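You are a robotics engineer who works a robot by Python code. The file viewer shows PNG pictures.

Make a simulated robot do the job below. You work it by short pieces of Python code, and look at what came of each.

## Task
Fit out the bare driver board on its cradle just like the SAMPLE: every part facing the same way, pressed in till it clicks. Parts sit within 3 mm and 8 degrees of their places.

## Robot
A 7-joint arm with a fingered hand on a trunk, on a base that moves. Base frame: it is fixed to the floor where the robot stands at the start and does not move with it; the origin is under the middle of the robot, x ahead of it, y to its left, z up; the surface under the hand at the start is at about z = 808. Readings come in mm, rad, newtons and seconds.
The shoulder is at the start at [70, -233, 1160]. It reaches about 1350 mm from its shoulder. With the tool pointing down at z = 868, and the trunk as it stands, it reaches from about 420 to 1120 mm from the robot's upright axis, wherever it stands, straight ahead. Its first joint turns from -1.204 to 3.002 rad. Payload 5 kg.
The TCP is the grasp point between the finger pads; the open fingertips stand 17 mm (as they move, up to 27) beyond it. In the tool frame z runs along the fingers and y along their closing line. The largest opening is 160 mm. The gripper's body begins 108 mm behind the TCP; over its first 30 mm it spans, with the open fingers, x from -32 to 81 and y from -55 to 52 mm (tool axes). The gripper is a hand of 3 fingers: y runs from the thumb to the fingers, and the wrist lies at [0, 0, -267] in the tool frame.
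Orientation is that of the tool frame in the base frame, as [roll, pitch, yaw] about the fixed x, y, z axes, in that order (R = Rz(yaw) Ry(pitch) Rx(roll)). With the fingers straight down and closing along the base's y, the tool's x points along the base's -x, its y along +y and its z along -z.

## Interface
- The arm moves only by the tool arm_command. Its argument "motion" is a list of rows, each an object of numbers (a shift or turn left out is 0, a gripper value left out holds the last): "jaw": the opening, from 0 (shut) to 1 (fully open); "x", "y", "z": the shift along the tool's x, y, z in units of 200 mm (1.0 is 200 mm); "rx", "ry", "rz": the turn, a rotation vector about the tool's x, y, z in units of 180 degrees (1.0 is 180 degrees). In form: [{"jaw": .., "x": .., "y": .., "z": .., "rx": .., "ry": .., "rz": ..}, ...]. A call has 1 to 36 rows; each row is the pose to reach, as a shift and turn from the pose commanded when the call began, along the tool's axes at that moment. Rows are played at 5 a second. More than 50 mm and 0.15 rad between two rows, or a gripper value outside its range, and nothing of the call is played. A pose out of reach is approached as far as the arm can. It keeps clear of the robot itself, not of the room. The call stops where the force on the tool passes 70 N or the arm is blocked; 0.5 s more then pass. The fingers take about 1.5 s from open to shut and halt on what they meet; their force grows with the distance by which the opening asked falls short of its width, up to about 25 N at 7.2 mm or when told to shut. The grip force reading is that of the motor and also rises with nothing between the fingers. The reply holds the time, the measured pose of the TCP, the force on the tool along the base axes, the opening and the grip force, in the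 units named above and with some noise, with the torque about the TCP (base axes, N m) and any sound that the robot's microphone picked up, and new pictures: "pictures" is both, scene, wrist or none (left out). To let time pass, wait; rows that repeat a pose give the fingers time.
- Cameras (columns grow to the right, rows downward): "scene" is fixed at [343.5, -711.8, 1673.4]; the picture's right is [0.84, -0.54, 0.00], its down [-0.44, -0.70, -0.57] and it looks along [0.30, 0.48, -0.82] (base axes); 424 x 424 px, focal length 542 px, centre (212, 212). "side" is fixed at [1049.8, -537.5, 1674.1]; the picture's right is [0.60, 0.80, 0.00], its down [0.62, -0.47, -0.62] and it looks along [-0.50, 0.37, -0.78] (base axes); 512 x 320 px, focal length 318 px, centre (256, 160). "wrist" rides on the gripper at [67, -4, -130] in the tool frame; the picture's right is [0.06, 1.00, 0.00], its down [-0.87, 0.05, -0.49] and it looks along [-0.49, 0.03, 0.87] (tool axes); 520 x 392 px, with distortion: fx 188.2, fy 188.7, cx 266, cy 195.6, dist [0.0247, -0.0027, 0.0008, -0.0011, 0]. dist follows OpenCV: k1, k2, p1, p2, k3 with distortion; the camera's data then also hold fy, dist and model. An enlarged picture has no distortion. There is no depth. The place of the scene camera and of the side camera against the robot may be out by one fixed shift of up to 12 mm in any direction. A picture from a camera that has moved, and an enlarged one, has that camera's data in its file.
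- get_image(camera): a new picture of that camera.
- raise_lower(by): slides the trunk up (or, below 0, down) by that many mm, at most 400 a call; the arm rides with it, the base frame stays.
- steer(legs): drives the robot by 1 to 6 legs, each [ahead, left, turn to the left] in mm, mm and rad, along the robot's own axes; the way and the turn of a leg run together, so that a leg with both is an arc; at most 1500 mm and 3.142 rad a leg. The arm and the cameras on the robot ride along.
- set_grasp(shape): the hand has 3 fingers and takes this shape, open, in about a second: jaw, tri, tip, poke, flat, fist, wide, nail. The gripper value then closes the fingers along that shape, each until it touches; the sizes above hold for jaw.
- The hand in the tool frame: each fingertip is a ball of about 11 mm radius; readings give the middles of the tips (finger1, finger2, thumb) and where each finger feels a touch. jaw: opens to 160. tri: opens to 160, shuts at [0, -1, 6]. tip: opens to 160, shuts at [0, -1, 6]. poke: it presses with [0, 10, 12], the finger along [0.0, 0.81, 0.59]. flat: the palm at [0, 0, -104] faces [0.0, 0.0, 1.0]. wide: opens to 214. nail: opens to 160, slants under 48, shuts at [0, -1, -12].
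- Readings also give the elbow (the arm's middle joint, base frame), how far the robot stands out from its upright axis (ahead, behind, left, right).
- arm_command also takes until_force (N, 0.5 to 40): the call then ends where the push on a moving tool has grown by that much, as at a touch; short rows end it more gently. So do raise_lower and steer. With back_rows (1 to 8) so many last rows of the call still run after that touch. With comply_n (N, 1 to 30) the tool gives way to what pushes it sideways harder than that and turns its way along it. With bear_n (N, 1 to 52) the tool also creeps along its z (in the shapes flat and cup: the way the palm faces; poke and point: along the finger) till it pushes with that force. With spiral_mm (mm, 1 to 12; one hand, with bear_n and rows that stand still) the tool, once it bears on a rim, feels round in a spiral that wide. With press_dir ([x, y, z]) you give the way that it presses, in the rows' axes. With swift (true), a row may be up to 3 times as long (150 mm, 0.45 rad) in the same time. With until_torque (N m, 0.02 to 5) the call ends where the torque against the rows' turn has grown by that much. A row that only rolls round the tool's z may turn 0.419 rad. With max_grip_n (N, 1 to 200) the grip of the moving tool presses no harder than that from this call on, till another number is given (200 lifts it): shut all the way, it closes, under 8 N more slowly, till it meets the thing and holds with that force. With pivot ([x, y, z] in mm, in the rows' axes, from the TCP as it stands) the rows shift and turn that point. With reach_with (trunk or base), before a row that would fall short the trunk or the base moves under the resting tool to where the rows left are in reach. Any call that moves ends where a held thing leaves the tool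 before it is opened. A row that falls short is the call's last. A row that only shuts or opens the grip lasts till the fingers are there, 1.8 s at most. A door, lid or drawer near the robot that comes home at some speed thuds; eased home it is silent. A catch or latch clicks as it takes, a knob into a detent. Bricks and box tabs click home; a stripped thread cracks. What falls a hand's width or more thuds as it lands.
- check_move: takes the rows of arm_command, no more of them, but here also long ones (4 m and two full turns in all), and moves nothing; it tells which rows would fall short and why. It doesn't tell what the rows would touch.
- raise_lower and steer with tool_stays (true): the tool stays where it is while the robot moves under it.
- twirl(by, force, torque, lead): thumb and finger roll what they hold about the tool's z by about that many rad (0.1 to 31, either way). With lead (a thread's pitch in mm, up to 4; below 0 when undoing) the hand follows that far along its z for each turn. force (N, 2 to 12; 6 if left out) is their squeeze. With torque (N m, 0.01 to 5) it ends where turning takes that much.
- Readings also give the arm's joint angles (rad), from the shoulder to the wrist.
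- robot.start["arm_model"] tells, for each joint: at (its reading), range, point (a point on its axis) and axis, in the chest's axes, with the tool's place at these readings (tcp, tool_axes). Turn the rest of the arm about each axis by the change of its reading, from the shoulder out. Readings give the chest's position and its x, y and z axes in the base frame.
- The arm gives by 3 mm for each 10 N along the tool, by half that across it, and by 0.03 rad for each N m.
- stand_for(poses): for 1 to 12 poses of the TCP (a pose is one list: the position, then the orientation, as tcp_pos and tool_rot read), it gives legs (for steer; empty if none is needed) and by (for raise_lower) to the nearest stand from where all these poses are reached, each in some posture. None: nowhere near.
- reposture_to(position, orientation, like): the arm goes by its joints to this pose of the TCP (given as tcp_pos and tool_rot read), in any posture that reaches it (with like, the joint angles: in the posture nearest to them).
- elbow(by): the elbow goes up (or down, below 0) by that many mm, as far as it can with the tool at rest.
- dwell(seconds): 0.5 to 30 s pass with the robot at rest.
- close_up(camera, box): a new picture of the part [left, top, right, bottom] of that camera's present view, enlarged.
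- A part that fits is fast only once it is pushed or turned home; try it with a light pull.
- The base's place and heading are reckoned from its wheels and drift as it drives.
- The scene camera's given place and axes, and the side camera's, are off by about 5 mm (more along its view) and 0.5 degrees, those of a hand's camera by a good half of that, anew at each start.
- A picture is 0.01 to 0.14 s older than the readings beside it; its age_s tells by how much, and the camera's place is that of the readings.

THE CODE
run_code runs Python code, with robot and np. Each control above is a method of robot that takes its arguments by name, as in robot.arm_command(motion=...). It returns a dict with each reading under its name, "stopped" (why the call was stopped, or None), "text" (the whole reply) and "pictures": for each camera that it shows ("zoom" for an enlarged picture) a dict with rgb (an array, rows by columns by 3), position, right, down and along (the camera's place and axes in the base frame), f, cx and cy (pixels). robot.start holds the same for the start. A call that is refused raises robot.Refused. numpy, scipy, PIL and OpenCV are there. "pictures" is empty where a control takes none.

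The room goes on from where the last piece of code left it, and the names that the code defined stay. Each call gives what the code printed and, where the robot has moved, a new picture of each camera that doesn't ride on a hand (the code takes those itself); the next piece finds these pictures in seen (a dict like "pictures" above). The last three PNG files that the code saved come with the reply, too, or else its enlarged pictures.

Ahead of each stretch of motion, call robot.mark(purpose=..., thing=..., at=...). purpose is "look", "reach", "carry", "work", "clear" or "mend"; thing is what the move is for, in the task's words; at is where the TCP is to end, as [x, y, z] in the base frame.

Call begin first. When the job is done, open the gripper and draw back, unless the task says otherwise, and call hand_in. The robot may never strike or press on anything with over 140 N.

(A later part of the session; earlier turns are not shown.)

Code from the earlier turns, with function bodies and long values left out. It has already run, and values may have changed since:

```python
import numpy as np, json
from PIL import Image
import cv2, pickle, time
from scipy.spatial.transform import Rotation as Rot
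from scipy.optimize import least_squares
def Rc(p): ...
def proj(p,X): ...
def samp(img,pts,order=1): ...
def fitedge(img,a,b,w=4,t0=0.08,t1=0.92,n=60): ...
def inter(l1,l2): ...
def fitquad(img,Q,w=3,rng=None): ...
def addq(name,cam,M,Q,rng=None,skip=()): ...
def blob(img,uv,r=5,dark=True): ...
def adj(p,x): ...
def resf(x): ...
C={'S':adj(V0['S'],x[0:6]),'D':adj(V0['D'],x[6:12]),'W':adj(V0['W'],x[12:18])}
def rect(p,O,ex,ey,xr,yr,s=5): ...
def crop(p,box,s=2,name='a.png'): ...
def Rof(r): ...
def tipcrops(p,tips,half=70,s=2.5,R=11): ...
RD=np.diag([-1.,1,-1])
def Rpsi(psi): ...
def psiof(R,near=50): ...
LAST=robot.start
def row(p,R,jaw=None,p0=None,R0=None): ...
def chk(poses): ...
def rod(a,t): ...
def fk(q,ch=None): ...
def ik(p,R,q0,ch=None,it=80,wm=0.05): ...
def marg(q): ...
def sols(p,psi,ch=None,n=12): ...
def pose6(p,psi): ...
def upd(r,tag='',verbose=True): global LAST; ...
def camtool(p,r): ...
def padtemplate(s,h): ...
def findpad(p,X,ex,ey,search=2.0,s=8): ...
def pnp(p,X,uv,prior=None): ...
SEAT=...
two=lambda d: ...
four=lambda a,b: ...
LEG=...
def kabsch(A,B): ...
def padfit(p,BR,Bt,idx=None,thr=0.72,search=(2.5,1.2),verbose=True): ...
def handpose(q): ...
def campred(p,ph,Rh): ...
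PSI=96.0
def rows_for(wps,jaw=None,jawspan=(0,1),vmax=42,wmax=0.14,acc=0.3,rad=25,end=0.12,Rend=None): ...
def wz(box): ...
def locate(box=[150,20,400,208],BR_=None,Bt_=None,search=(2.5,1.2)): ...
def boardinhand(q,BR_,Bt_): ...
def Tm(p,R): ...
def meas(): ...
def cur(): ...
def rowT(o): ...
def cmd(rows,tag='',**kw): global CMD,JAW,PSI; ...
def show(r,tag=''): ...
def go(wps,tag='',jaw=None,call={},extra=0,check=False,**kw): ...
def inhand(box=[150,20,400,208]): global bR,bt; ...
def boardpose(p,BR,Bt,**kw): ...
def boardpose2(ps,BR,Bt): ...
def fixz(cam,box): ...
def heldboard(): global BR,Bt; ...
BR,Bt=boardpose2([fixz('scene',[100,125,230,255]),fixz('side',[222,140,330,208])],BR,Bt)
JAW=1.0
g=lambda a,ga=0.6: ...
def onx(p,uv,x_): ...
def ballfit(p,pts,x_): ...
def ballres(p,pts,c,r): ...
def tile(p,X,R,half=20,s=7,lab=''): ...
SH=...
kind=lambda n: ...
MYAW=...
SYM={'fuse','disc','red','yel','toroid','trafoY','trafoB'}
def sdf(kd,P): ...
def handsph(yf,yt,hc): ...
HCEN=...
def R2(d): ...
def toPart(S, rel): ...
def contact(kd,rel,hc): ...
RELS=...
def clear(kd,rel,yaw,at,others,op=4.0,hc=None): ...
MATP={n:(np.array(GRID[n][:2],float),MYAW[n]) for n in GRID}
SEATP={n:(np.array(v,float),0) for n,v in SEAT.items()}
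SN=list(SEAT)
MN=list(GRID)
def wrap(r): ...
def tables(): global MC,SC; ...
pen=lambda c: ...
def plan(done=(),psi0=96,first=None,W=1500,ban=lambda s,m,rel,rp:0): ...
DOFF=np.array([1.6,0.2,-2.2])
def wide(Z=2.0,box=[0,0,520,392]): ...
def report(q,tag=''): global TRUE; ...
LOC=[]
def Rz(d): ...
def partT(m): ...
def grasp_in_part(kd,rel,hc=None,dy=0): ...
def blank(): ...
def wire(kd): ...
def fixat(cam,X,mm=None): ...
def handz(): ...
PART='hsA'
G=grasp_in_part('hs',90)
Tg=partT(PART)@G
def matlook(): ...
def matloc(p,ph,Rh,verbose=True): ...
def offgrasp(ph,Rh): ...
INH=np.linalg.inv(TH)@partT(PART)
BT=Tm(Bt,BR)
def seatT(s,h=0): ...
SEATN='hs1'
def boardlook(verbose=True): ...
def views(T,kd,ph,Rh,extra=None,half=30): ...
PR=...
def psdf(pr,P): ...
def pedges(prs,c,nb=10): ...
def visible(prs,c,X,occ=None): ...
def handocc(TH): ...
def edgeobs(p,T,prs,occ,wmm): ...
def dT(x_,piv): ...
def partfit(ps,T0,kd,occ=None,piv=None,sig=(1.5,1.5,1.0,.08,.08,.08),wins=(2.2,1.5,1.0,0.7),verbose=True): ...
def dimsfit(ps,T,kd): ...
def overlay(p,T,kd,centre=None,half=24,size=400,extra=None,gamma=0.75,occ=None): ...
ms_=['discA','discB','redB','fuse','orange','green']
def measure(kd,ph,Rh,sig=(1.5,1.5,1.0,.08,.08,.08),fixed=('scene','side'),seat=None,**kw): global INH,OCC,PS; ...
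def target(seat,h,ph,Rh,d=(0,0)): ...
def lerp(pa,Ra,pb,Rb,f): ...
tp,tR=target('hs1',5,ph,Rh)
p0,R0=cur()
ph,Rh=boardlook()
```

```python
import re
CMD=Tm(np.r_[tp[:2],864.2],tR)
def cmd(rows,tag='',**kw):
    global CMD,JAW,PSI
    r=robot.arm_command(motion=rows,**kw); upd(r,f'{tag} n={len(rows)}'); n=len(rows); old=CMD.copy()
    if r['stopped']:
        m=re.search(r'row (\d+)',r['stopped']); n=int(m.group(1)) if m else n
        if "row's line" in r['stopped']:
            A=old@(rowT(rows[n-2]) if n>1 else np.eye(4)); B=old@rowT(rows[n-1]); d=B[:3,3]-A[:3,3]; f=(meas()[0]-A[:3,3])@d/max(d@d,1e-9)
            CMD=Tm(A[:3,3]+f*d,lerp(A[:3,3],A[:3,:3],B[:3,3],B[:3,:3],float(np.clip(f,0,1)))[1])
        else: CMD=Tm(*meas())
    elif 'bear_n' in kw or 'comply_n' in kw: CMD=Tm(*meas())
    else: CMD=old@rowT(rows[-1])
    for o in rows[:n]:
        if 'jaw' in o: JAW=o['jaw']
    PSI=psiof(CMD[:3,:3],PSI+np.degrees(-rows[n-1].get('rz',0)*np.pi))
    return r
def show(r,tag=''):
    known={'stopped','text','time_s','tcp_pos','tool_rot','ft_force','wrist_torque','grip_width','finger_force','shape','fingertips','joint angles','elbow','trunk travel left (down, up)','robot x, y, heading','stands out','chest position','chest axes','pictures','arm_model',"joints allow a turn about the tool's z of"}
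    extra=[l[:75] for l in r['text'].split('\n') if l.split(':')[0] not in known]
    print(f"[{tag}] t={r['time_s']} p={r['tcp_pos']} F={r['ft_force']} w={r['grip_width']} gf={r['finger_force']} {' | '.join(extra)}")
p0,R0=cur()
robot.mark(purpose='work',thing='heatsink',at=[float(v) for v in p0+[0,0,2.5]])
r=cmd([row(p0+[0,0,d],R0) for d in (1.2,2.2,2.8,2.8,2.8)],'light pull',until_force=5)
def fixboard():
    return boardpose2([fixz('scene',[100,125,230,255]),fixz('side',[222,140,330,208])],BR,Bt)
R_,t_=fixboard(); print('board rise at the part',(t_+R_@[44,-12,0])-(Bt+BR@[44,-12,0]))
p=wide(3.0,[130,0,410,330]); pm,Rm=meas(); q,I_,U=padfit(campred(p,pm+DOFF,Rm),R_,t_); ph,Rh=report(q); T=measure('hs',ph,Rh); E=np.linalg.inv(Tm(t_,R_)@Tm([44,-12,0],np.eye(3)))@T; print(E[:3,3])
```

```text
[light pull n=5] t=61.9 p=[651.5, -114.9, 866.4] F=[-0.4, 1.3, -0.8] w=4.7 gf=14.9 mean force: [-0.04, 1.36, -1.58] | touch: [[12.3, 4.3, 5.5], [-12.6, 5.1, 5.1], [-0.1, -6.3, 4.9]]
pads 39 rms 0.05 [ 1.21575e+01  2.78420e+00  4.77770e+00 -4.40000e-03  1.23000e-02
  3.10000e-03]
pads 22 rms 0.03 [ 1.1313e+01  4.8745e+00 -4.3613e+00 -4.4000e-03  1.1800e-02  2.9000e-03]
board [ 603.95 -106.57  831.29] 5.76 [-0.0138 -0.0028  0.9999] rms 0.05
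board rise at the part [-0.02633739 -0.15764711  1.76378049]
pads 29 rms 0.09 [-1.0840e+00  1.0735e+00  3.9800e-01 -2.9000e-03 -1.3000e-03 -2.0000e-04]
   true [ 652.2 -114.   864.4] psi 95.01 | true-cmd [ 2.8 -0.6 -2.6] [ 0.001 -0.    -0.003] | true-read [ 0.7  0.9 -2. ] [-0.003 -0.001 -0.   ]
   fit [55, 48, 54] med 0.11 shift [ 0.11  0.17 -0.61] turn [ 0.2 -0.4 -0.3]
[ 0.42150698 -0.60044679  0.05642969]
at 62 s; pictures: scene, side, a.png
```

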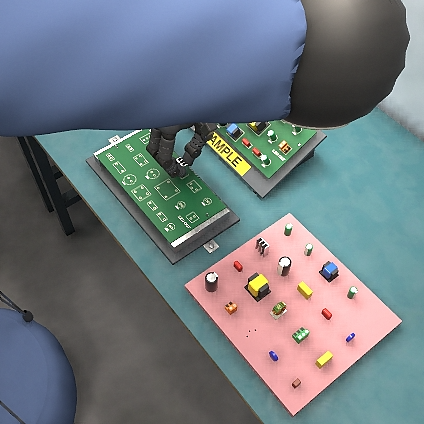

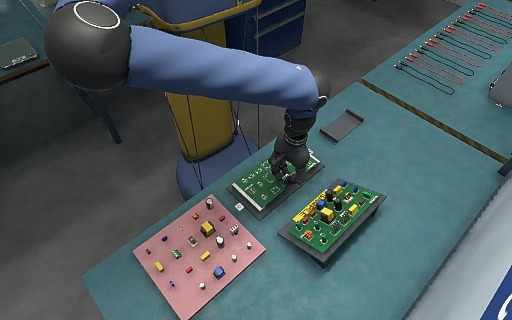

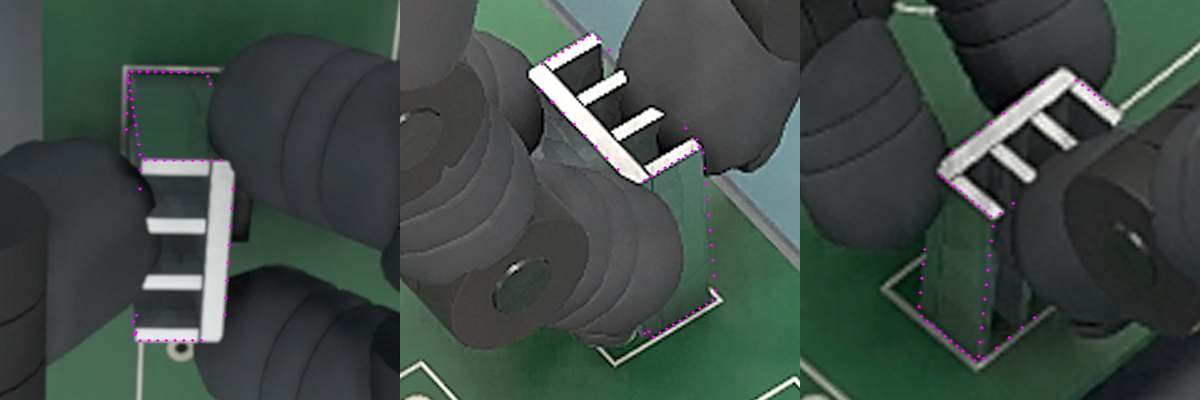

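```python
SH['disc']=[('b',-2.3,2.3,-8.7,8.7,14),('b',-2.3,2.3,-6.5,6.5,19.2)]; SH['red']=[('b',-4.3,4.3,-8.8,8.8,15)]
def contact3(kd,rel,hc,dz=1.8,x0=0):
    ys=np.arange(45,-10,-0.05)
    def first(x_,sg,h,r):
        P=toPart(np.c_[np.full(len(ys),x_+x0),sg*ys,np.full(len(ys),h)],rel); d=np.min([psdf(pr,P) for pr in PR[kd]],0)-r; i=np.argmax(d<0); return sg*ys[i] if d[i]<0 else np.nan
    return (first(15,1,hc,9.3)+first(-15,1,hc,9.3))/2, first(0,-1,hc+dz,10.7)
def grasp_in_part(kd,rel,hc=None,tilt=0,dy=0):
    hc=hc or HCEN[kd]; yf,yt=contact3(kd,rel,hc,1.8+tilt/4*1.8); y0=(yf+yt)/2+0.85+dy
    return Tm(Rz(rel)@[0,y0,0]+[0,0,hc],Rpsi(rel)@Rot.from_euler('x',tilt,degrees=True).as_matrix())@Tm([0,0,-6],np.eye(3))
def unwrap(ps,near): return (ps-near+180)%360-180+near
OFFM=np.array([1.4,-0.3,-2.8]); OFFB=np.array([2.8,-0.3,-2.2])
def topart(m,G_,psi,wopen,what,wrel=None,pre=10,unload=0,ztop=903,dry=False):
    """let go (if wrel), rise, and fly to just over the grasp of mat part m"""
    global PART,G,Tg,KD,CMD,JAW
    PART=m; KD=kind(m); G=G_; Tg=partT(m)@G; tg=Tg[:3,3]-OFFM+[0,0,pre]; ps=psiof(Tg[:3,:3],psi); assert abs(ps-psi)<45,(ps,psi)
    p0,R0=cur(); head=[]; keep=(CMD.copy(),JAW)
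    if wrel is not None:
        pu=p0+[0,0,unload]; head=([row(pu,R0)] if unload else [])+[row(pu,R0,wrel/160)]; JAW=wrel/160
    wps=[(np.r_[p0[:2],max(ztop,p0[2]+12)],PSI),(np.r_[tg[:2],897],ps),(tg,ps)]
    rows=rows_for(wps,jaw=wopen/160 if abs(wopen/160-JAW)>3.2/160 else None,jawspan=(0.3,0.7),rad=[(12,70),(70,22)],Rend=Tg[:3,:3],acc=0.25,end=0.1); JAW=keep[1]
    assert len(head+rows)<=36,len(head+rows)
    t=robot.check_move(motion=head+rows)['text']; assert t.startswith('every row'),t
    if dry: return rows
    if head:
        robot.mark(purpose='clear',thing=HELD,at=[float(v) for v in pu]); cmd(head,'let go')
        rows=rows_for(wps,jaw=wopen/160 if abs(wopen/160-JAW)>3.2/160 else None,jawspan=(0.3,0.7),rad=[(12,70),(70,22)],Rend=Tg[:3,:3],acc=0.25,end=0.1)
    robot.mark(purpose='reach',thing=what,at=[float(v) for v in tg-[0,0,pre]])
    cmd(rows,'to '+m); return lookgrasp()
def lookgrasp():
    global ph,Rh,INH
    ph,Rh=matlook(); offgrasp(ph,Rh); INH=np.linalg.inv(Tm(ph,Rh))@partT(PART); OC=handocc(Tm(ph,Rh))
    Image.fromarray(np.hstack([overlay(p_,partT(PART),KD,occ=OC,half=28) for p_ in [campred(handz(),ph,Rh),fixat('side',partT(PART)[:3,3]+[0,0,15])]])).save('a.png')
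def report(q,tag=''):
    ph,Rh=handpose(q); p0,R0=cur(); pm,Rm=meas(); LOC.append((tag,ph,Rh,p0,R0,pm,Rm))
    print(f'   true {np.round(ph,1)} psi {psiof(Rh,PSI):.1f} | true-cmd {np.round(ph-p0,1)} {np.round(Rot.from_matrix(Rh@R0.T).as_rotvec(),3)}')
    return ph,Rh
HELD='heatsink'; DONE=[('hs1','hsA')]
topart('discA',grasp_in_part('disc',90,hc=12.8),96,13,'blue disc on the mat',wrel=18,unload=-2.4)
R_,t_=fixboard()
```

```text
[let go n=2] t=63.2 p=[649.2, -114.4, 864.1] F=[1.2, 0.1, -0.8] w=17.0 gf=0.0 
[to discA n=16] t=66.9 p=[592.4, -508.7, 842.8] F=[-0.5, -0.3, 0.0] w=12.6 gf=0.0 
   mat edges [28 32 59 51] rms 0.205
   true [ 592.7 -508.3  839.8] psi 96.0 | true-cmd [ 1.8 -0.  -3.6] [-0.005  0.004 -0.001]
   hand off the grasp (tool axes) [-0.24 -0.39 -9.18] [-0.004  0.005  0.001]
pads 44 rms 0.07 [-1.621e-01  3.999e-01  2.971e-01  1.000e-04  3.000e-04 -1.600e-03]
pads 44 rms 0.03 [ 2.793e-01 -5.032e-01  2.412e-01 -3.000e-04  4.000e-04 -1.700e-03]
board [ 603.38 -106.75  830.06] 6.04 [-0.0014  0.0016  1.    ] rms 0.06
at 67 s; pictures: scene, side, a.png
```

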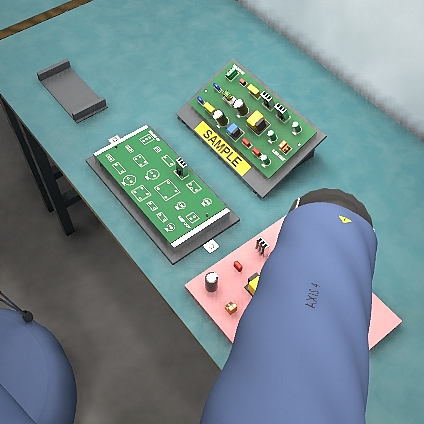

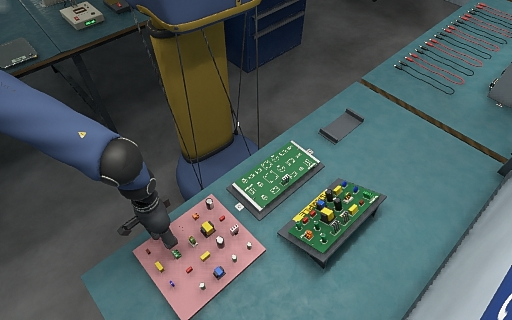

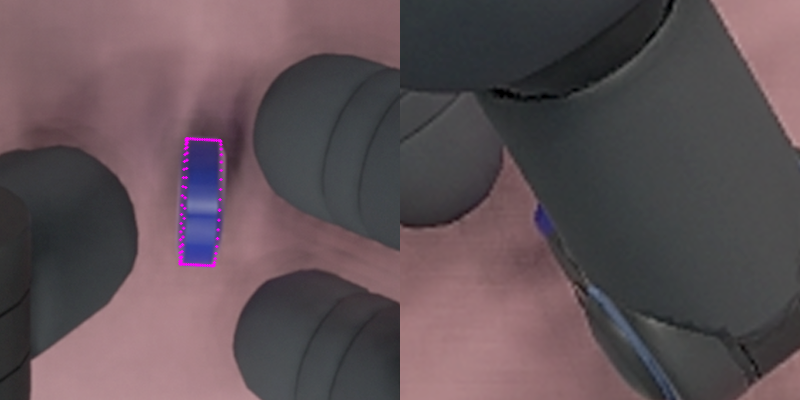

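```python
BR,Bt=R_,t_; BT=Tm(Bt,BR)
def tograsp():
    p0,R0=cur(); return p0+(Tg[:3,3]-ph), Tg[:3,:3]@Rh.T@R0
tp,tR=tograsp(); p0,R0=cur()
rows=[row(*lerp(p0,R0,tp+[0,0,1.5],tR,f)) for f in (0.5,1)]+[row(tp-[0,0,d],tR) for d in (-0.3,0.6,1.5,2.4,3.2)]
r=cmd(rows,'down',until_force=2.5); print(r['fingertips']); lookgrasp()
```

```text
[down n=7] t=68.8 p=[591.9, -509.4, 834.3] F=[0.4, 0.9, 0.3] w=12.2 gf=0.0 stopped in row 7: the force on the tool changed by as much as was asked; th
[[14.6, 17.0, 7.2], [-14.7, 16.9, 6.2], [-0.4, -17.8, 5.2]]
   mat edges [21 26 57 50] rms 0.12
   true [ 592.9 -509.2  831.1] psi 96.0 | true-cmd [ 2.2 -0.7 -3.2] [-0.002  0.002 -0.002]
   hand off the grasp (tool axes) [ 0.7  -0.41 -0.42] [ 0.002 -0.003  0.001]
at 69 s; pictures: scene, side, a.png
```

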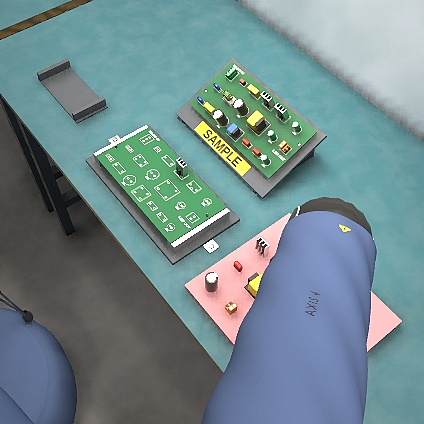

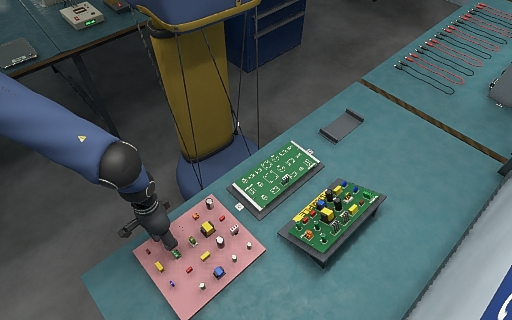

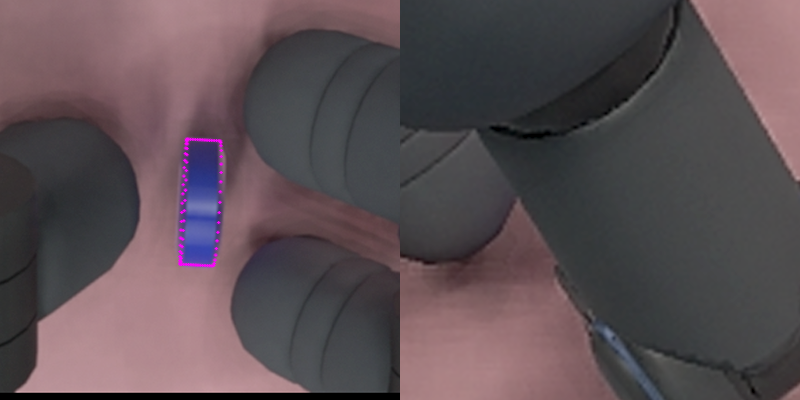

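```python
def inhandfit(show_=True,sig=(1.5,1.5,0.4,.08,.08,.1),**kw):
    global INH
    z=campred(handz(),np.zeros(3),np.eye(3)); OC=handocc(np.eye(4)); INH=partfit([z],INH,KD,OC,sig=sig,**kw); return overlay(z,INH,KD,occ=OC,half=21)
tp,tR=tograsp()
r=cmd([row(tp+[0,0,0.2],tR),row(tp+[0,0,0.2],tR,0.0)],'close',max_grip_n=8); print(r['fingertips'])
lookgrasp(); a1=inhandfit()
p0,R0=cur(); HELD='blue disc'
robot.mark(purpose='carry',thing=HELD,at=[593,-3,860])
r=cmd([row(p0+[0,0,d],R0) for d in (2.5,7,14,20)],'lift'); print(r['fingertips'])
a2=inhandfit(); Image.fromarray(np.hstack([a1,a2])).save('a.png')
```

```text
[close n=2] t=69.6 p=[591.3, -508.8, 833.5] F=[0.7, -0.6, 3.5] w=0.0 gf=5.4 touch: [[13.5, 3.8, 11.6], [-7.5, 3.2, 7.4], [2.5, -7.5, 12.0]]
[[15.0, 10.5, 7.1], [-15.3, 11.1, 7.3], [-0.3, -12.1, 5.5]]
   mat edges [20 28 56 49] rms 0.105
   true [ 592.5 -508.   831. ] psi 96.0 | true-cmd [ 2.4 -0.1 -3. ] [ 0.001 -0.    -0.003]
   hand off the grasp (tool axes) [-0.58 -0.19 -0.41] [ 0.003 -0.003  0.001]
   fit [71] med 0.1 shift [ 0.29 -1.44  3.34] turn [-0.3 -0.2  6. ]
[lift n=4] t=70.9 p=[590.1, -509.7, 852.9] F=[-0.5, -0.6, 0.3] w=0.7 gf=7.9 touch: [[10.4, 3.0, 6.3], [-8.1, 4.9, 7.2], [1.0, -1.1, 5.3]]
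[[15.1, 9.0, 6.0], [-14.2, 9.4, 5.1], [0.3, -10.6, 3.5]]
   fit [50] med 0.12 shift [-1.02  0.59 -0.01] turn [ 0.2 -5.8  0.9]
at 71 s; pictures: scene, side, a.png
```

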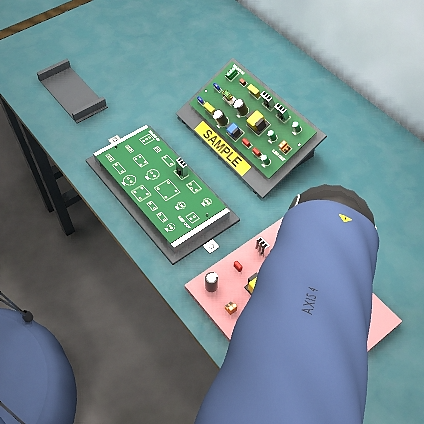

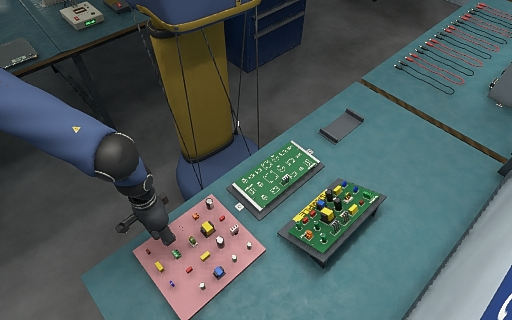

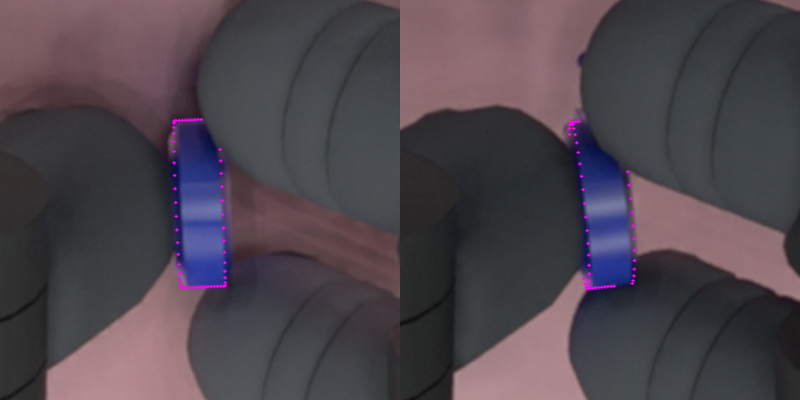

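```python
def partfit(ps,T0,kd,occ=None,piv=None,sig=(1.5,1.5,1.0,.08,.08,.08),wins=(2.2,1.5,1.0,0.7,0.7),verbose=True):
    prs=PR[kd]; piv=np.array([0,0,HCEN[kd]]) if piv is None else piv; x_=np.zeros(6); sig=np.array(sig)
    for wmm in wins:
        T=T0@dT(x_,piv); O=[o for o in (edgeobs(p,T,prs,occ,wmm) for p in ps) if o is not None and len(o['X'])]
        def e(y):
            T=T0@dT(y,piv); return np.concatenate([((proj(o['p'],o['X']@T[:3,:3].T+T[:3,3])-o['u'])*o['n']).sum(1)/o['ppm']*o['w'] for o in O])
        for it in range(5):
            w=1/np.sqrt(1+(e(x_)/(0.45*wmm))**2)
            x_=least_squares(lambda y:np.r_[e(y)*w/0.6,y/sig],x_,x_scale=sig).x
    T=T0@dT(x_,piv)
    if verbose: print('   fit',[len(o['X']) for o in O],'med',np.round(np.median(np.abs(e(x_))),2),'shift',np.round(x_[:3],2),'turn',np.round(np.degrees(x_[3:]),1))
    return T
PR['disc']=[('c',[8.9,2.35,10.5],0)]
INH=np.linalg.inv(Tm(ph,Rh))@partT(PART); a2=inhandfit(sig=(1.5,1.5,0.3,.08,.12,.15)); Image.fromarray(a2).save('b.png')
def toseat(s,psi,h=8,ztop=None,tiltfrac=1.0):
    global SEATN,ph,Rh
    SEATN=s; Tt=seatT(s,h)@np.linalg.inv(INH); tg=Tt[:3,3]-OFFB; ps=psiof(Tt[:3,:3],psi); assert abs(ps-psi)<45,(ps,psi); p0,R0=cur()
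    below=max(18.5,(INH@[0,0,-4,1])[2]); z1=852+below+3+8; z2=870+below+2+6
    robot.mark(purpose='carry',thing=HELD,at=[float(v) for v in tg-[0,0,h]])
    go([(np.r_[p0[:2],max(z1+12,p0[2]+10)],PSI),(np.r_[tg[:2],z2+10],ps),(tg,ps)],'carry',check=True,rad=[(14,70),(70,14)],Rend=Tt[:3,:3],acc=0.25,end=0.1)
    lookseat()
def lookseat(**kw):
    global ph,Rh,T
    ph,Rh=boardlook(False); T=measure(KD,ph,Rh,seat=SEATN,**kw)
    ft=np.array(LAST['fingertips']); print('   ball heights over the part base',np.round((ft@np.linalg.inv(INH)[:3,:3].T+np.linalg.inv(INH)[:3,3])[:,2],1))
toseat('disc1',96)
```

```text
fit [31] med 0.17 shift [-0.74 -0.76 -0.01] turn [-0.2 -3.6  4.8]
[carry n=18] t=75.0 p=[593.4, -2.5, 858.0] F=[-0.2, -0.3, 0.3] w=1.3 gf=8.0 touch: [[9.2, 1.9, 4.1], [-6.9, 5.8, 6.7], [1.6, -0.9, 5.3]]
   true [594.4  -1.3 855.4] psi 91.4 | true-cmd [ 2.4  0.3 -3.8] [ 0.001 -0.008  0.004]
   fit [34, 27, 35] med 0.12 shift [0.45 0.55 1.02] turn [ 0.1 -1.5  7.9]
   part off its seat [0.56 1.23 7.43] deg [ 0.1 -1.9  8.1]
   ball heights over the part base [14.4 12.8 13.6]
at 75 s; pictures: scene, side, b.png, a.png
```

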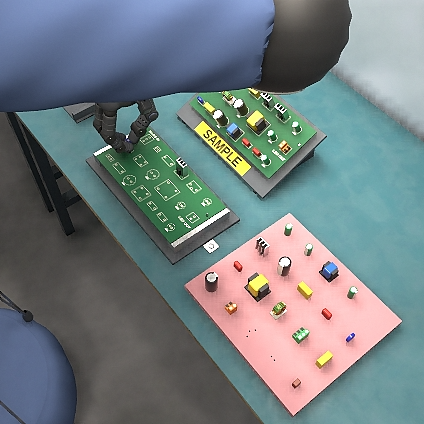

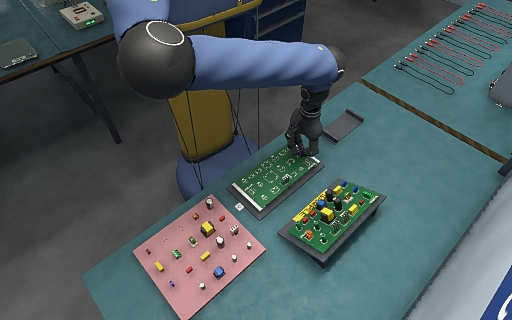

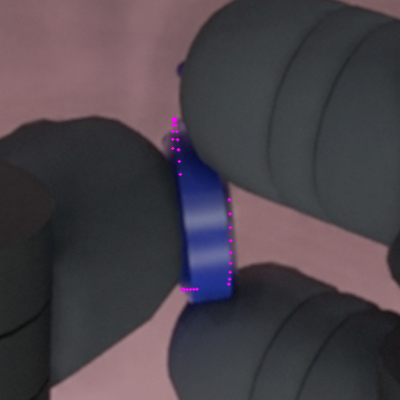

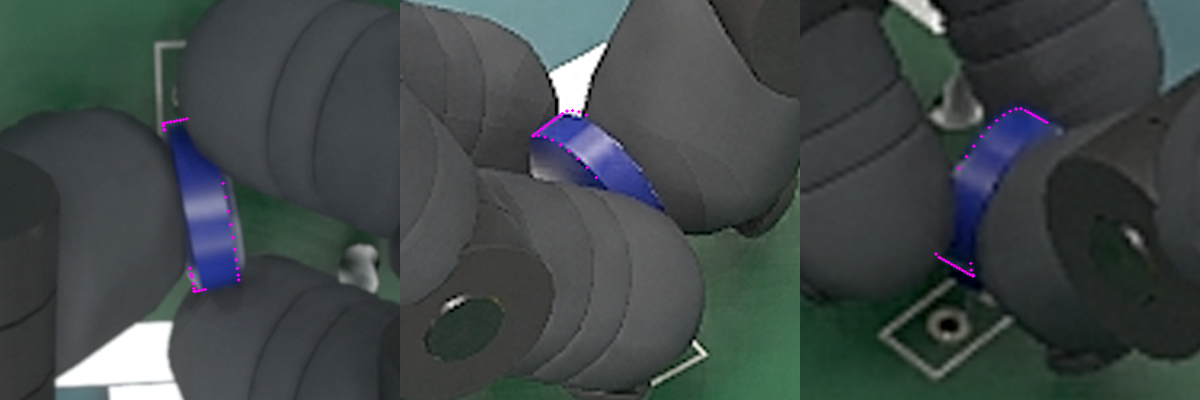

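```python
def legs(T,seat,L=(0,-1.5,-3)): return np.array([[a,b,z_] for a,b in LEG[seat] for z_ in L])@T[:3,:3].T+T[:3,3]
T=measure(KD,ph,Rh,seat=SEATN)
ex=np.vstack([legs(T,SEATN),np.array([[a,b,0] for a in(-2,2) for b in(-5,5)])@T[:3,:3].T+T[:3,3]])
c_=T[:3,3]+[0,0,3]
Image.fromarray(np.vstack([np.hstack([overlay(p_,T,KD,centre=c_,half=14,size=420,occ=OCC,extra=e_,gamma=0.55) for p_ in (PS[0],PS[2])]) for e_ in (None,ex)])).save('a.png')
```

```text
fit [26, 23, 33] med 0.11 shift [-0.07  0.2   0.03] turn [0.1 0.7 0.8]
   part off its seat [0.3  1.41 7.45] deg [ 0.2 -1.2  8.9]
at 75 s; pictures: a.png
```

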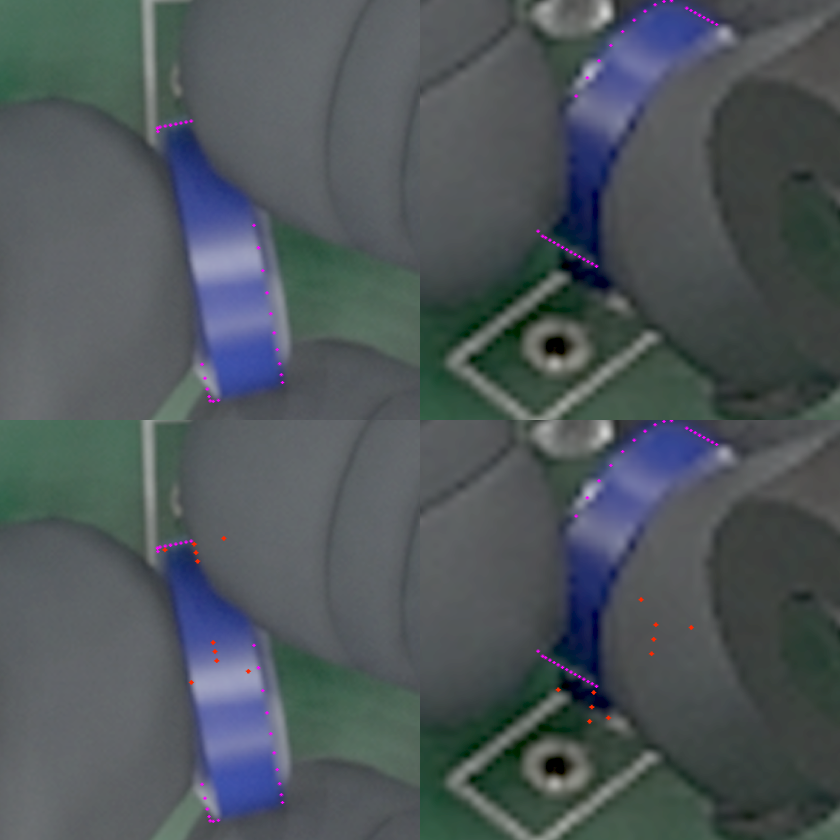

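```python
def press(F=6,lead=(0,0,0),h0=4.0,deep=3.0,step=1.4,d=(0,0),n0=2):
    global INH
    keep=INH.copy(); INH=INH@dT(np.r_[0,0,0,np.radians(lead)],np.array([0,0,HCEN[KD]])); tp,tR=target(SEATN,h0,ph,Rh,d); p0,R0=cur()
    robot.mark(purpose='work',thing=HELD,at=[float(v) for v in tp-[0,0,h0]])
    rows=[row(*lerp(p0,R0,tp,tR,(i+1)/n0)) for i in range(n0)]+[row(tp-[0,0,z_],tR) for z_ in np.arange(step,h0+deep+0.01,step)]
    r=cmd(rows,'press',until_force=F); lookseat(); return r
r=press(F=6,lead=(0,0,1.5))
```

```text
[press n=7] t=76.6 p=[592.2, -4.0, 850.6] F=[0.0, 0.4, 5.0] w=1.6 gf=8.3 touch: [[10.5, 1.7, 5.4], [-6.4, 6.5, 7.5], [0.7, -6.2, 10.5]]
   true [594.9  -3.3 848.7] psi 80.7 | true-cmd [ 2.6  0.  -0. ] [ 0.001 -0.005  0.   ]
   fit [23, 27, 22] med 0.11 shift [-0.38 -0.2   0.36] turn [-0.1  0.1  0.1]
   part off its seat [-0.3  -0.48  1.13] deg [-0.   0.2 -0.1]
   ball heights over the part base [13.8 12.4 13.8]
at 77 s; pictures: scene, side, a.png
```

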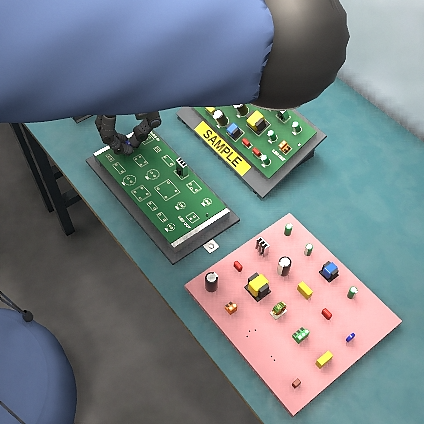

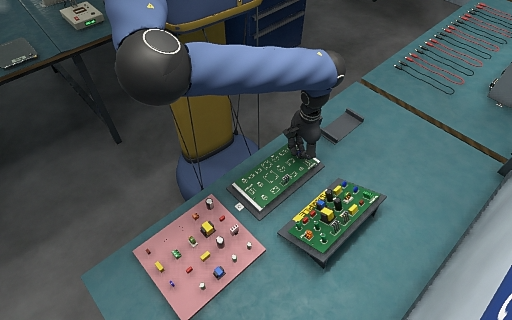

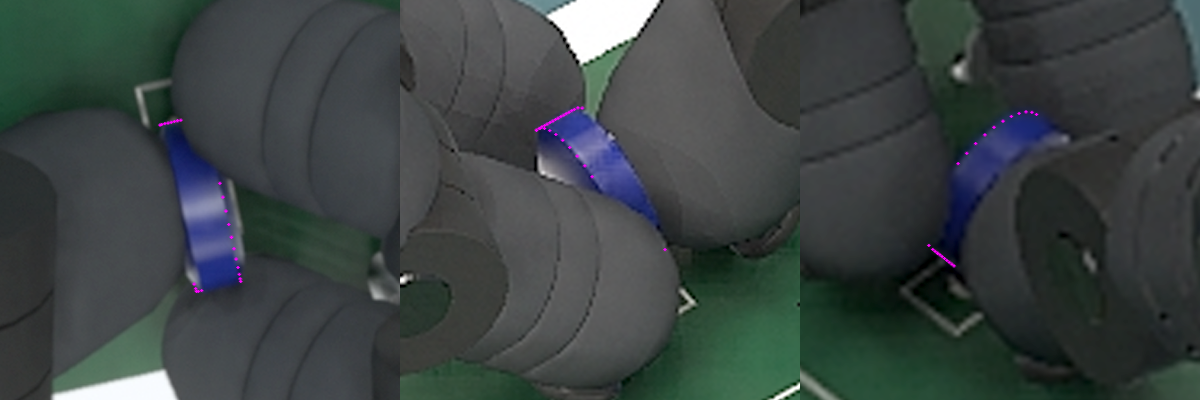

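```python
p0,R0=cur(); Tc=Tm(p0,R0); rows=[]
for f in (0.35,0.7,1.0):
    Tn=Tm([0,0,-3.0*f],np.eye(3))@Tc@dT(np.r_[0,0,0,np.radians(2*f),0,0],np.array([0,0,12.]))
    rows.append(row(Tn[:3,3],Tn[:3,:3]))
r=cmd(rows,'press on',until_force=10); lookseat()
```

```text
[press on n=3] t=77.5 p=[592.4, -3.4, 850.5] F=[-0.1, -2.4, 12.7] w=2.1 gf=7.7 touch: [[10.1, 3.1, 5.0], [-7.1, 7.0, 6.5], [0.9, -6.5, 12.4]] | heard: snap
   true [595.3  -3.2 847.8] psi 80.6 | true-cmd [3.4 0.1 2.1] [ 0.007  0.006 -0.002]
   fit [19, 24, 20] med 0.05 shift [-0.46  0.21  0.33] turn [0.1 0.7 0.2]
   part off its seat [-0.08 -0.21  0.53] deg [-0.1 -0.4  0. ]
   ball heights over the part base [13.4 12.  13.8]
at 77 s; pictures: scene, side, a.png
```

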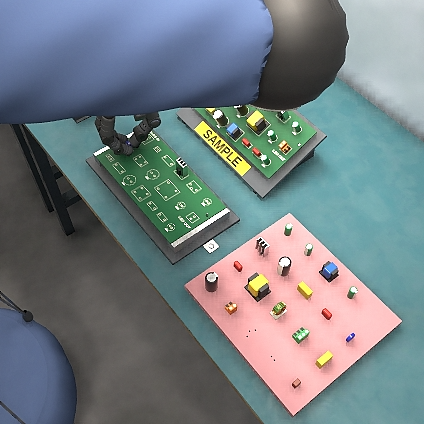

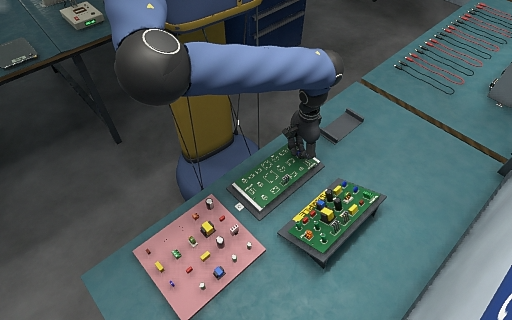

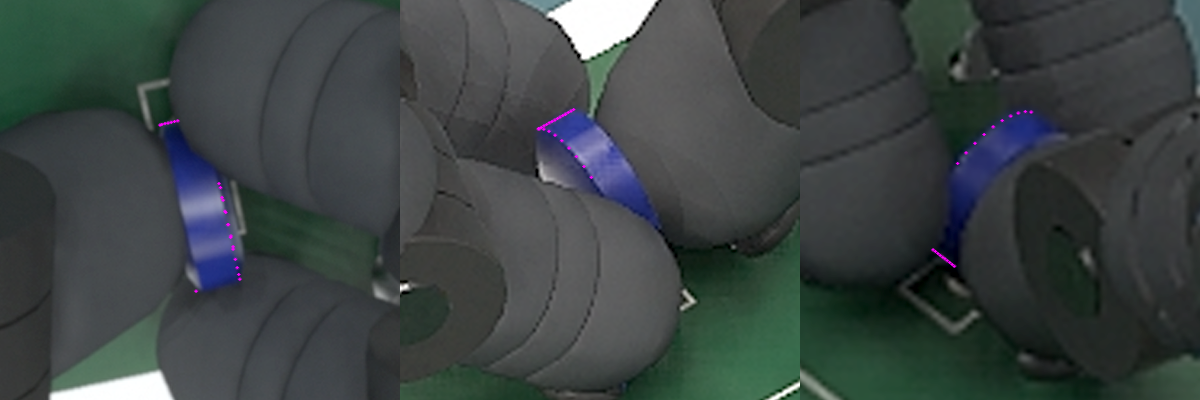

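```python
DONE.append(('disc1','discA'))
def Rx(d): return Rot.from_euler('x',d,degrees=True).as_matrix()
def diag(c,ang,t,s=1,level=1.0,p=0.8):
    """pinch along direction ang (deg, part frame, thumb to finger) through point c, on thickness t, with finger at x=15*s"""
    D=t+21.7-2*p; dy=np.sqrt(D*D-225); Pt=np.array([0,-0.85-dy/2,4.2]); Pf=np.array([15*s,-0.85+dy/2,6.0]); R=RD@Rx(-level*np.degrees(np.arctan(1.8/dy)))
    v=R@(Pf-Pt); R=Rz(ang-np.degrees(np.arctan2(v[1],v[0])))@R; m=Pt+(Pf-Pt)*(t/2+11.7-p)/D
    return dict(G=Tm(np.array(c,float)-R@m,R),yf=Pf[1],yt=Pt[1],diag=s,w=dy-22.3)
def vee(kd,rel,hc,tilt):
    yf,yt=contact3(kd,rel,hc,1.8+tilt/4*1.8); d=yf-yt
    return dict(G=grasp_in_part(kd,rel,hc,tilt),yf=-0.85+d/2,yt=-0.85-d/2,diag=0,w=d-22.3)
GR={}
for kd,hc,tl in [('red',13.0,0),('disc',13.2,0),('yel',15,-2.5),('hs',26,-4),('toroid',16,-3),('trafoY',24,-2),('trafoB',17.5,-2.5),('sm',19,-4.5),('big',28,-2.8)]:
    for rel in RELS[kd]: GR[kd,f'v{rel}']=vee(kd,rel,hc,tl)
for s in (1,-1):
    for ang in (0,180):
        GR['green',f'd{ang}_{s}']=diag([0,-2.8,14.6],ang,22.8,s); GR['orange',f'd{ang}_{s}']=diag([0,2.8,14.6],ang,15,s)
        GR['fuse',f'd{ang}_{s}']=diag([0,0,13.7],ang,7.9,s,level=0)
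GR['fuse','v90']=vee('fuse',90,12.9,0); GR['fuse','v-90']=vee('fuse',-90,12.9,0)
def toolsph(yf,yt,yf2=None,s=1):
    S=handsph(yf,yt,0); 
    if yf2 is not None:
        S2=handsph(yf2,yt,0); S=np.vstack([S,S2[S2[:,0]*s<-10]])
    S[:,2]=6-S[:,2]; return S
def clear2(gr,pos,yaw,others,op):
    S=np.vstack([toolsph(gr['yf']+op,gr['yt']-op),toolsph(gr['yf'],gr['yt'],gr['yf']-3 if gr['diag'] else None,gr['diag'])]); P=S[:,:3]@gr['G'][:3,:3].T+gr['G'][:3,3]; P[:,:2]=P[:,:2]@R2(yaw).T+pos; out={}
    for n,(ps_,yw) in others.items():
        Q=P.copy(); Q[:,:2]=(P[:,:2]-ps_)@R2(yw); v=(sdf(kind(n),Q)-S[:,3]).min()
        if v<6: out[n]=v
    return out
SH['pin']=[('c',2,5.5)]; SH['green']=[('b',-11.5,11.5,-8,0,18.2),('b',-11.5,11.5,-8,8,10)]; SH['orange']=[('b',-7.6,7.6,0,8,18.2),('b',-7.6,7.6,-8,8,10)]
PINS={'pin1':(np.array([24,-123.]),0),'pin2':(np.array([-20,123.]),0)}
def tables():
    global SC,MC,GN
    GN={kd:[n for k_,n in GR if k_==kd] for kd in PR}
    SC={(n,gn):clear2(GR[kind(n),gn],SEATP[n][0],0,{**{m:v for m,v in SEATP.items() if m!=n},**PINS},3.0) for n in SN for gn in GN[kind(n)]}
    MC={(n,gn,fl):clear2(GR[kind(n),gn],MATP[n][0],MYAW[n]+fl,{m:v for m,v in MATP.items() if m!=n},4.0) for n in MN for gn in GN[kind(n)] for fl in ((0,180) if kind(n) in SYM else (0,))}
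    for gr in GR.values(): gr['rel']=psiof(gr['G'][:3,:3],80)
tables()
def plan(done,psi0=96,first=None,W=1500,ban=lambda s,m,gn:0):
    beam=[(0,frozenset([d[0] for d in done]+['pin1','pin2']),frozenset(d[1] for d in done),psi0,())]
    def scost(s,gn,fs):
        gr=GR[kind(s),gn]; rel=gr['rel']; lo=-94+SEAT[s][1]*0.1; pp=6+rel
        if pp>245+SEAT[s][1]*0.1 or pp<lo+5: return 1e3,0
        cs=min([v for m,v in SC[s,gn].items() if m in fs],default=6)
        return pen(cs)+(1.0 if pp<lo+25 else 0)+(0.15 if (rel+.5)%90>1 and not gr['diag'] else 0)+(0.7 if gr['diag']<0 else 0),cs
    for step in range(19-len(done)):
        nxt={}
        for c,fs,um,ps,hist in beam:
            for s in SN:
                if s in fs or (step==0 and first and kind(s)!=first and s!=first): continue
                kd=kind(s)
                for gn in GN[kd]:
                    c1,cs=scost(s,gn,fs); rel=GR[kd,gn]['rel']
                    if cs<-3 or c1>500: continue
                    for m in MN:
                        if m in um or kind(m)!=kd: continue
                        for fl in ((0,180) if kd in SYM else (0,)):
                            cm=min([v for o,v in MC[m,gn,fl].items() if o not in um],default=6)
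                            for pp in (6+MYAW[m]+fl+rel+k_ for k_ in (-720,-360,0,360)):
                                if not -100<=pp<=192: continue
                                cc=c+c1+pen(cm)+(max(0,abs(pp-ps)-60)+max(0,abs(pp-6-rel)-60))/150+ban(s,m,gn); key=(fs|{s},um|{m})
                                if key not in nxt or nxt[key][0]>cc: nxt[key]=(cc,*key,6+rel,hist+((s,m,gn,fl,round(pp),round(6+rel),round(cm,1),round(cs,1)),))
        hc_={}
        def h(fs):
            if fs not in hc_: hc_[fs]=sum(min(scost(s,gn,fs)[0] for gn in GN[kind(s)]) for s in SN if s not in fs)
            return hc_[fs]
        beam=sorted(nxt.values(),key=lambda b:b[0]+h(b[1]))[:W]
    return beam[0]
t=time.time(); b=plan(DONE,81,W=2000,ban=lambda s,m,gn:1.0*(s=='fuse' and gn[0]=='v')); print(round(time.time()-t),b[0])
for h_ in b[4]: print(*h_, round(GR[kind(h_[0]),h_[2]]['w'],1))
blank()
```

```text
21 37.02136755886425
yel1 yelB v90 0 96 96 6 6 8.1
red1 redA v90 0 96 96 6 6 2.1
trafoB trafoB v90 0 96 96 6 6 15.1
fuse fuse d180_1 0 154 64 6 6 1.3
sm2 smB v0 0 6 6 6 6 -0.6
hs2 hsB v90 0 -84 96 6 6 7.9
trafoY trafoY v180 0 186 186 3.0 4.5 29.6
disc2 discB v90 0 186 96 6 6 -0.1
big1 bigB v60 0 66 66 6 5.5 12.8
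orange orange d180_-1 0 -59 121 6 5.6 9.4
yel2 yelA v90 0 186 96 6 5.9 8.1
green green d180_1 0 76 76 6 -0.9 17.9
toroid toroid v90 180 6 96 6 3.8 7.2
red2 redB v90 0 96 96 6 -0.2 2.1
sm3 smA v0 0 96 6 6 4.8 -0.6
big2 bigA v105 0 -69 111 6 1.8 12.8
sm1 smC v225 0 51 231 6 6 -0.6
at 77 s; pictures: z.png
```

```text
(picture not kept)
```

```python
for gn in GN['green']: print(gn,round(GR['green',gn]['rel']),{m:round(v,1) for m,v in SC['green',gn].items()},{m:round(v,1) for m,v in MC['green',gn,0].items()})
for gn in GN['orange']: print(gn,round(GR['orange',gn]['rel']),{m:round(v,1) for m,v in SC['orange',gn].items()},{m:round(v,1) for m,v in MC['orange',gn,0].items()})
for s in (1,-1):
    for ang in (0,180):
        GR['red',f'd{ang}_{s}']=diag([0,0,13.7],ang,8.6,s,level=0); GR['disc',f'd{ang}_{s}']=diag([0,0,14.2],ang,4.7,s,level=0.7)
SH['red']=[('b',-4.3,4.3,-7,7,15),('b',-2.5,2.5,-8.8,8.8,15),('b',-3.6,3.6,-8.1,8.1,15)]
tables()
t=time.time(); b=plan(DONE,81,W=4000,ban=lambda s,m,gn:1.0*(s=='fuse' and gn[0]=='v')); print(round(time.time()-t),b[0])
for h_ in b[4]: print(*h_, round(GR[kind(h_[0]),h_[2]]['w'],1))
blank()
```

```text
d0_1 250 {'fuse': np.float64(-8.0), 'disc1': np.float64(-1.4)} {'yelA': np.float64(5.4)}
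d180_1 70 {'disc1': np.float64(-0.9)} {}
d0_-1 -70 {'disc1': np.float64(-1.4)} {}
d180_-1 110 {'fuse': np.float64(-4.5), 'disc1': np.float64(-0.9), 'toroid': np.float64(-4.3)} {'yelA': np.float64(5.4)}
d0_1 245 {'sm1': np.float64(4.2), 'sm3': np.float64(-2.8), 'pin1': np.float64(4.6)} {'trafoY': np.float64(-1.6)}
d180_1 65 {'sm1': np.float64(2.7), 'sm2': np.float64(-9.4), 'sm3': np.float64(-2.9), 'pin1': np.float64(3.7)} {'hsA': np.float64(4.7), 'trafoY': np.float64(-2.8)}
d0_-1 -65 {'sm1': np.float64(-2.9), 'sm2': np.float64(-9.4), 'sm3': np.float64(0.3)} {'hsA': np.float64(4.7), 'trafoY': np.float64(-1.6)}
d180_-1 115 {'sm1': np.float64(-2.4), 'sm3': np.float64(1.3), 'pin1': np.float64(5.6)} {'trafoY': np.float64(-3.0)}
39 25.73324929423463
green green d180_1 0 76 76 6 -0.9 17.9
red2 redB v90 0 96 96 6 6 2.1
red1 redA d180_1 0 64 64 6 6 2.2
trafoB trafoB v90 0 96 96 6 6 15.1
sm2 smC v-60 0 126 -54 6 6 -0.6
hs2 hsB v90 0 -84 96 6 6 7.9
fuse fuse d0_1 180 154 244 6 6 1.3
trafoY trafoY v180 0 186 186 3.0 4.5 29.6
yel1 yelA v90 0 186 96 6 6 8.1
big1 bigA v-90 0 96 -84 6 5.0 12.8
orange orange d180_-1 0 -59 121 6 5.6 9.4
sm1 smB v90 0 96 96 6 6 -0.6
yel2 yelB v90 0 96 96 6 6 8.1
disc2 discB d180_1 0 149 59 6 6 -2.6
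toroid toroid v90 180 6 96 6 3.8 7.2
big2 bigB v105 0 111 111 6 1.8 12.8
sm3 smA v0 0 96 6 6 5.1 -0.6
at 77 s; pictures: z.png
```

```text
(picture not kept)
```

```python
_sdf0=sdf
def sdf(kd,P):
    if kd in('disc','red','fuse','toroid','trafoY','trafoB','yel'):
        if kd=='toroid': return np.minimum(psdf(('b',[-8,8,-13,13,0,3],0),P),psdf(('c',[12.8,6.0,16],0),P))
        return np.min([psdf(pr,P) for pr in PR[kd]],0)
    return _sdf0(kd,P)
def lean(gr,c,ang,deg):
    o=dict(gr); ax=np.array([np.cos(np.radians(ang)),np.sin(np.radians(ang)),0]); o['G']=dT(np.r_[0,0,0,ax*np.radians(deg)],np.array(c,float))@gr['G']; return o
oth={'disc1':SEATP['disc1'],'hs1':SEATP['hs1']}
for s in (1,-1):
  for h_ in (14.6,15.6):
    for ln in (-15,0,15):
        c=[0,-2.8,h_]; gr=lean(diag(c,180,22.8,s),c,180,ln); S=toolsph(gr['yf'],gr['yt']); low=((S[:,:3]@gr['G'][:3,:3].T+gr['G'][:3,3])[:,2]-S[:,3]).min()
        print(s,h_,ln,[round(clear2(gr,SEATP['green'][0],0,oth,op).get('disc1',6),1) for op in (0,2,3)],'lowest',round(low,1))
blank()
```

```text
1 14.6 -15 [np.float64(1.7), np.float64(0.1), np.float64(-0.6)] lowest -1.0
1 14.6 0 [np.float64(1.3), np.float64(-0.2), np.float64(-1.0)] lowest 0.2
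1 14.6 15 [np.float64(0.5), np.float64(-0.7), np.float64(-1.5)] lowest -5.9
1 15.6 -15 [np.float64(2.2), np.float64(0.7), np.float64(0.1)] lowest -0.0
1 15.6 0 [np.float64(1.8), np.float64(0.3), np.float64(-0.4)] lowest 1.2
1 15.6 15 [np.float64(1.3), np.float64(-0.2), np.float64(-1.0)] lowest -4.9
-1 14.6 -15 [np.float64(2.0), np.float64(0.6), np.float64(0.0)] lowest -5.9
-1 14.6 0 [np.float64(1.9), np.float64(0.6), np.float64(-0.0)] lowest 0.2
-1 14.6 15 [np.float64(1.8), np.float64(0.4), np.float64(-0.2)] lowest -1.0
-1 15.6 -15 [np.float64(2.5), np.float64(1.2), np.float64(0.6)] lowest -4.9
-1 15.6 0 [np.float64(2.4), np.float64(1.2), np.float64(0.6)] lowest 1.2
-1 15.6 15 [np.float64(2.3), np.float64(1.0), np.float64(0.4)] lowest -0.0
at 77 s; pictures: z.png
```

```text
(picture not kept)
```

```python
def checkplaced(s,T0=None):
    global BR,Bt,BT
    import io,contextlib
    with contextlib.redirect_stdout(io.StringIO()): R_,t_=fixboard()
    BR,Bt=R_,t_; BT=Tm(Bt,BR); ps=[fixat(c,seatT(s)[:3,3]+[0,0,10]) for c in('scene','side')]
    T=partfit(ps,seatT(s),kind(s),None,sig=(1.5,1.5,1.5,.06,.06,.1),verbose=False); E=np.linalg.inv(seatT(s))@T
    print(f'   placed {s}: off',np.round(E[:3,3],1),'deg',np.round(np.degrees(Rot.from_matrix(E[:3,:3]).as_rotvec()),1),'| board',np.round(Bt,1),round(np.degrees(np.arctan2(BR[1,0],BR[0,0])),2))
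    a=np.array(Image.open('a.png')); Image.fromarray(np.hstack([a]+[overlay(p_,seatT(s),kind(s),half=22,size=a.shape[0]) for p_ in ps])).save('a.png')
def lookgrasp(side=False):
    global ph,Rh,INH
    ph,Rh=matlook(); offgrasp(ph,Rh); INH=np.linalg.inv(Tm(ph,Rh))@partT(PART); OC=handocc(Tm(ph,Rh))
    Image.fromarray(overlay(campred(handz(),ph,Rh),partT(PART),KD,occ=OC,half=28,size=360)).save('a.png')
OFFM=np.array([2.0,-0.3,-3.3]); OFFB=np.array([2.6,0,-3.0])
c=[0,-2.8,15.4]; gr=lean(diag(c,180,22.8,1),c,180,-6)
topart('green',gr['G'],76,27,'green terminal on the mat',wrel=5.5,unload=3.2)
checkplaced('disc1')
```

```text
[let go n=2] t=78.3 p=[592.4, -3.2, 850.5] F=[-0.2, 0.3, 6.2] w=3.3 gf=0.0 touch: [[11.1, 5.3, 8.2], [-8.9, 8.5, 9.4], [1.2, -7.5, 11.9]]
[to green n=18] t=82.4 p=[651.8, -497.9, 844.0] F=[-1.0, 0.2, 0.4] w=26.6 gf=0.1 
   mat edges [41 31 63 34] rms 0.075
   true [ 653.4 -498.9  843.4] psi 75.9 | true-cmd [ 2.  -0.9 -3. ] [-0.002  0.002 -0.001]
   hand off the grasp (tool axes) [ -0.4    0.64 -10.29] [-0.001  0.003  0.001]
   placed disc1: off [-0.2 -0.3  0.2] deg [-0.1  0.6  0.5] | board [ 603.4 -106.8  830.1] 6.04
at 82 s; pictures: scene, side, a.png
```

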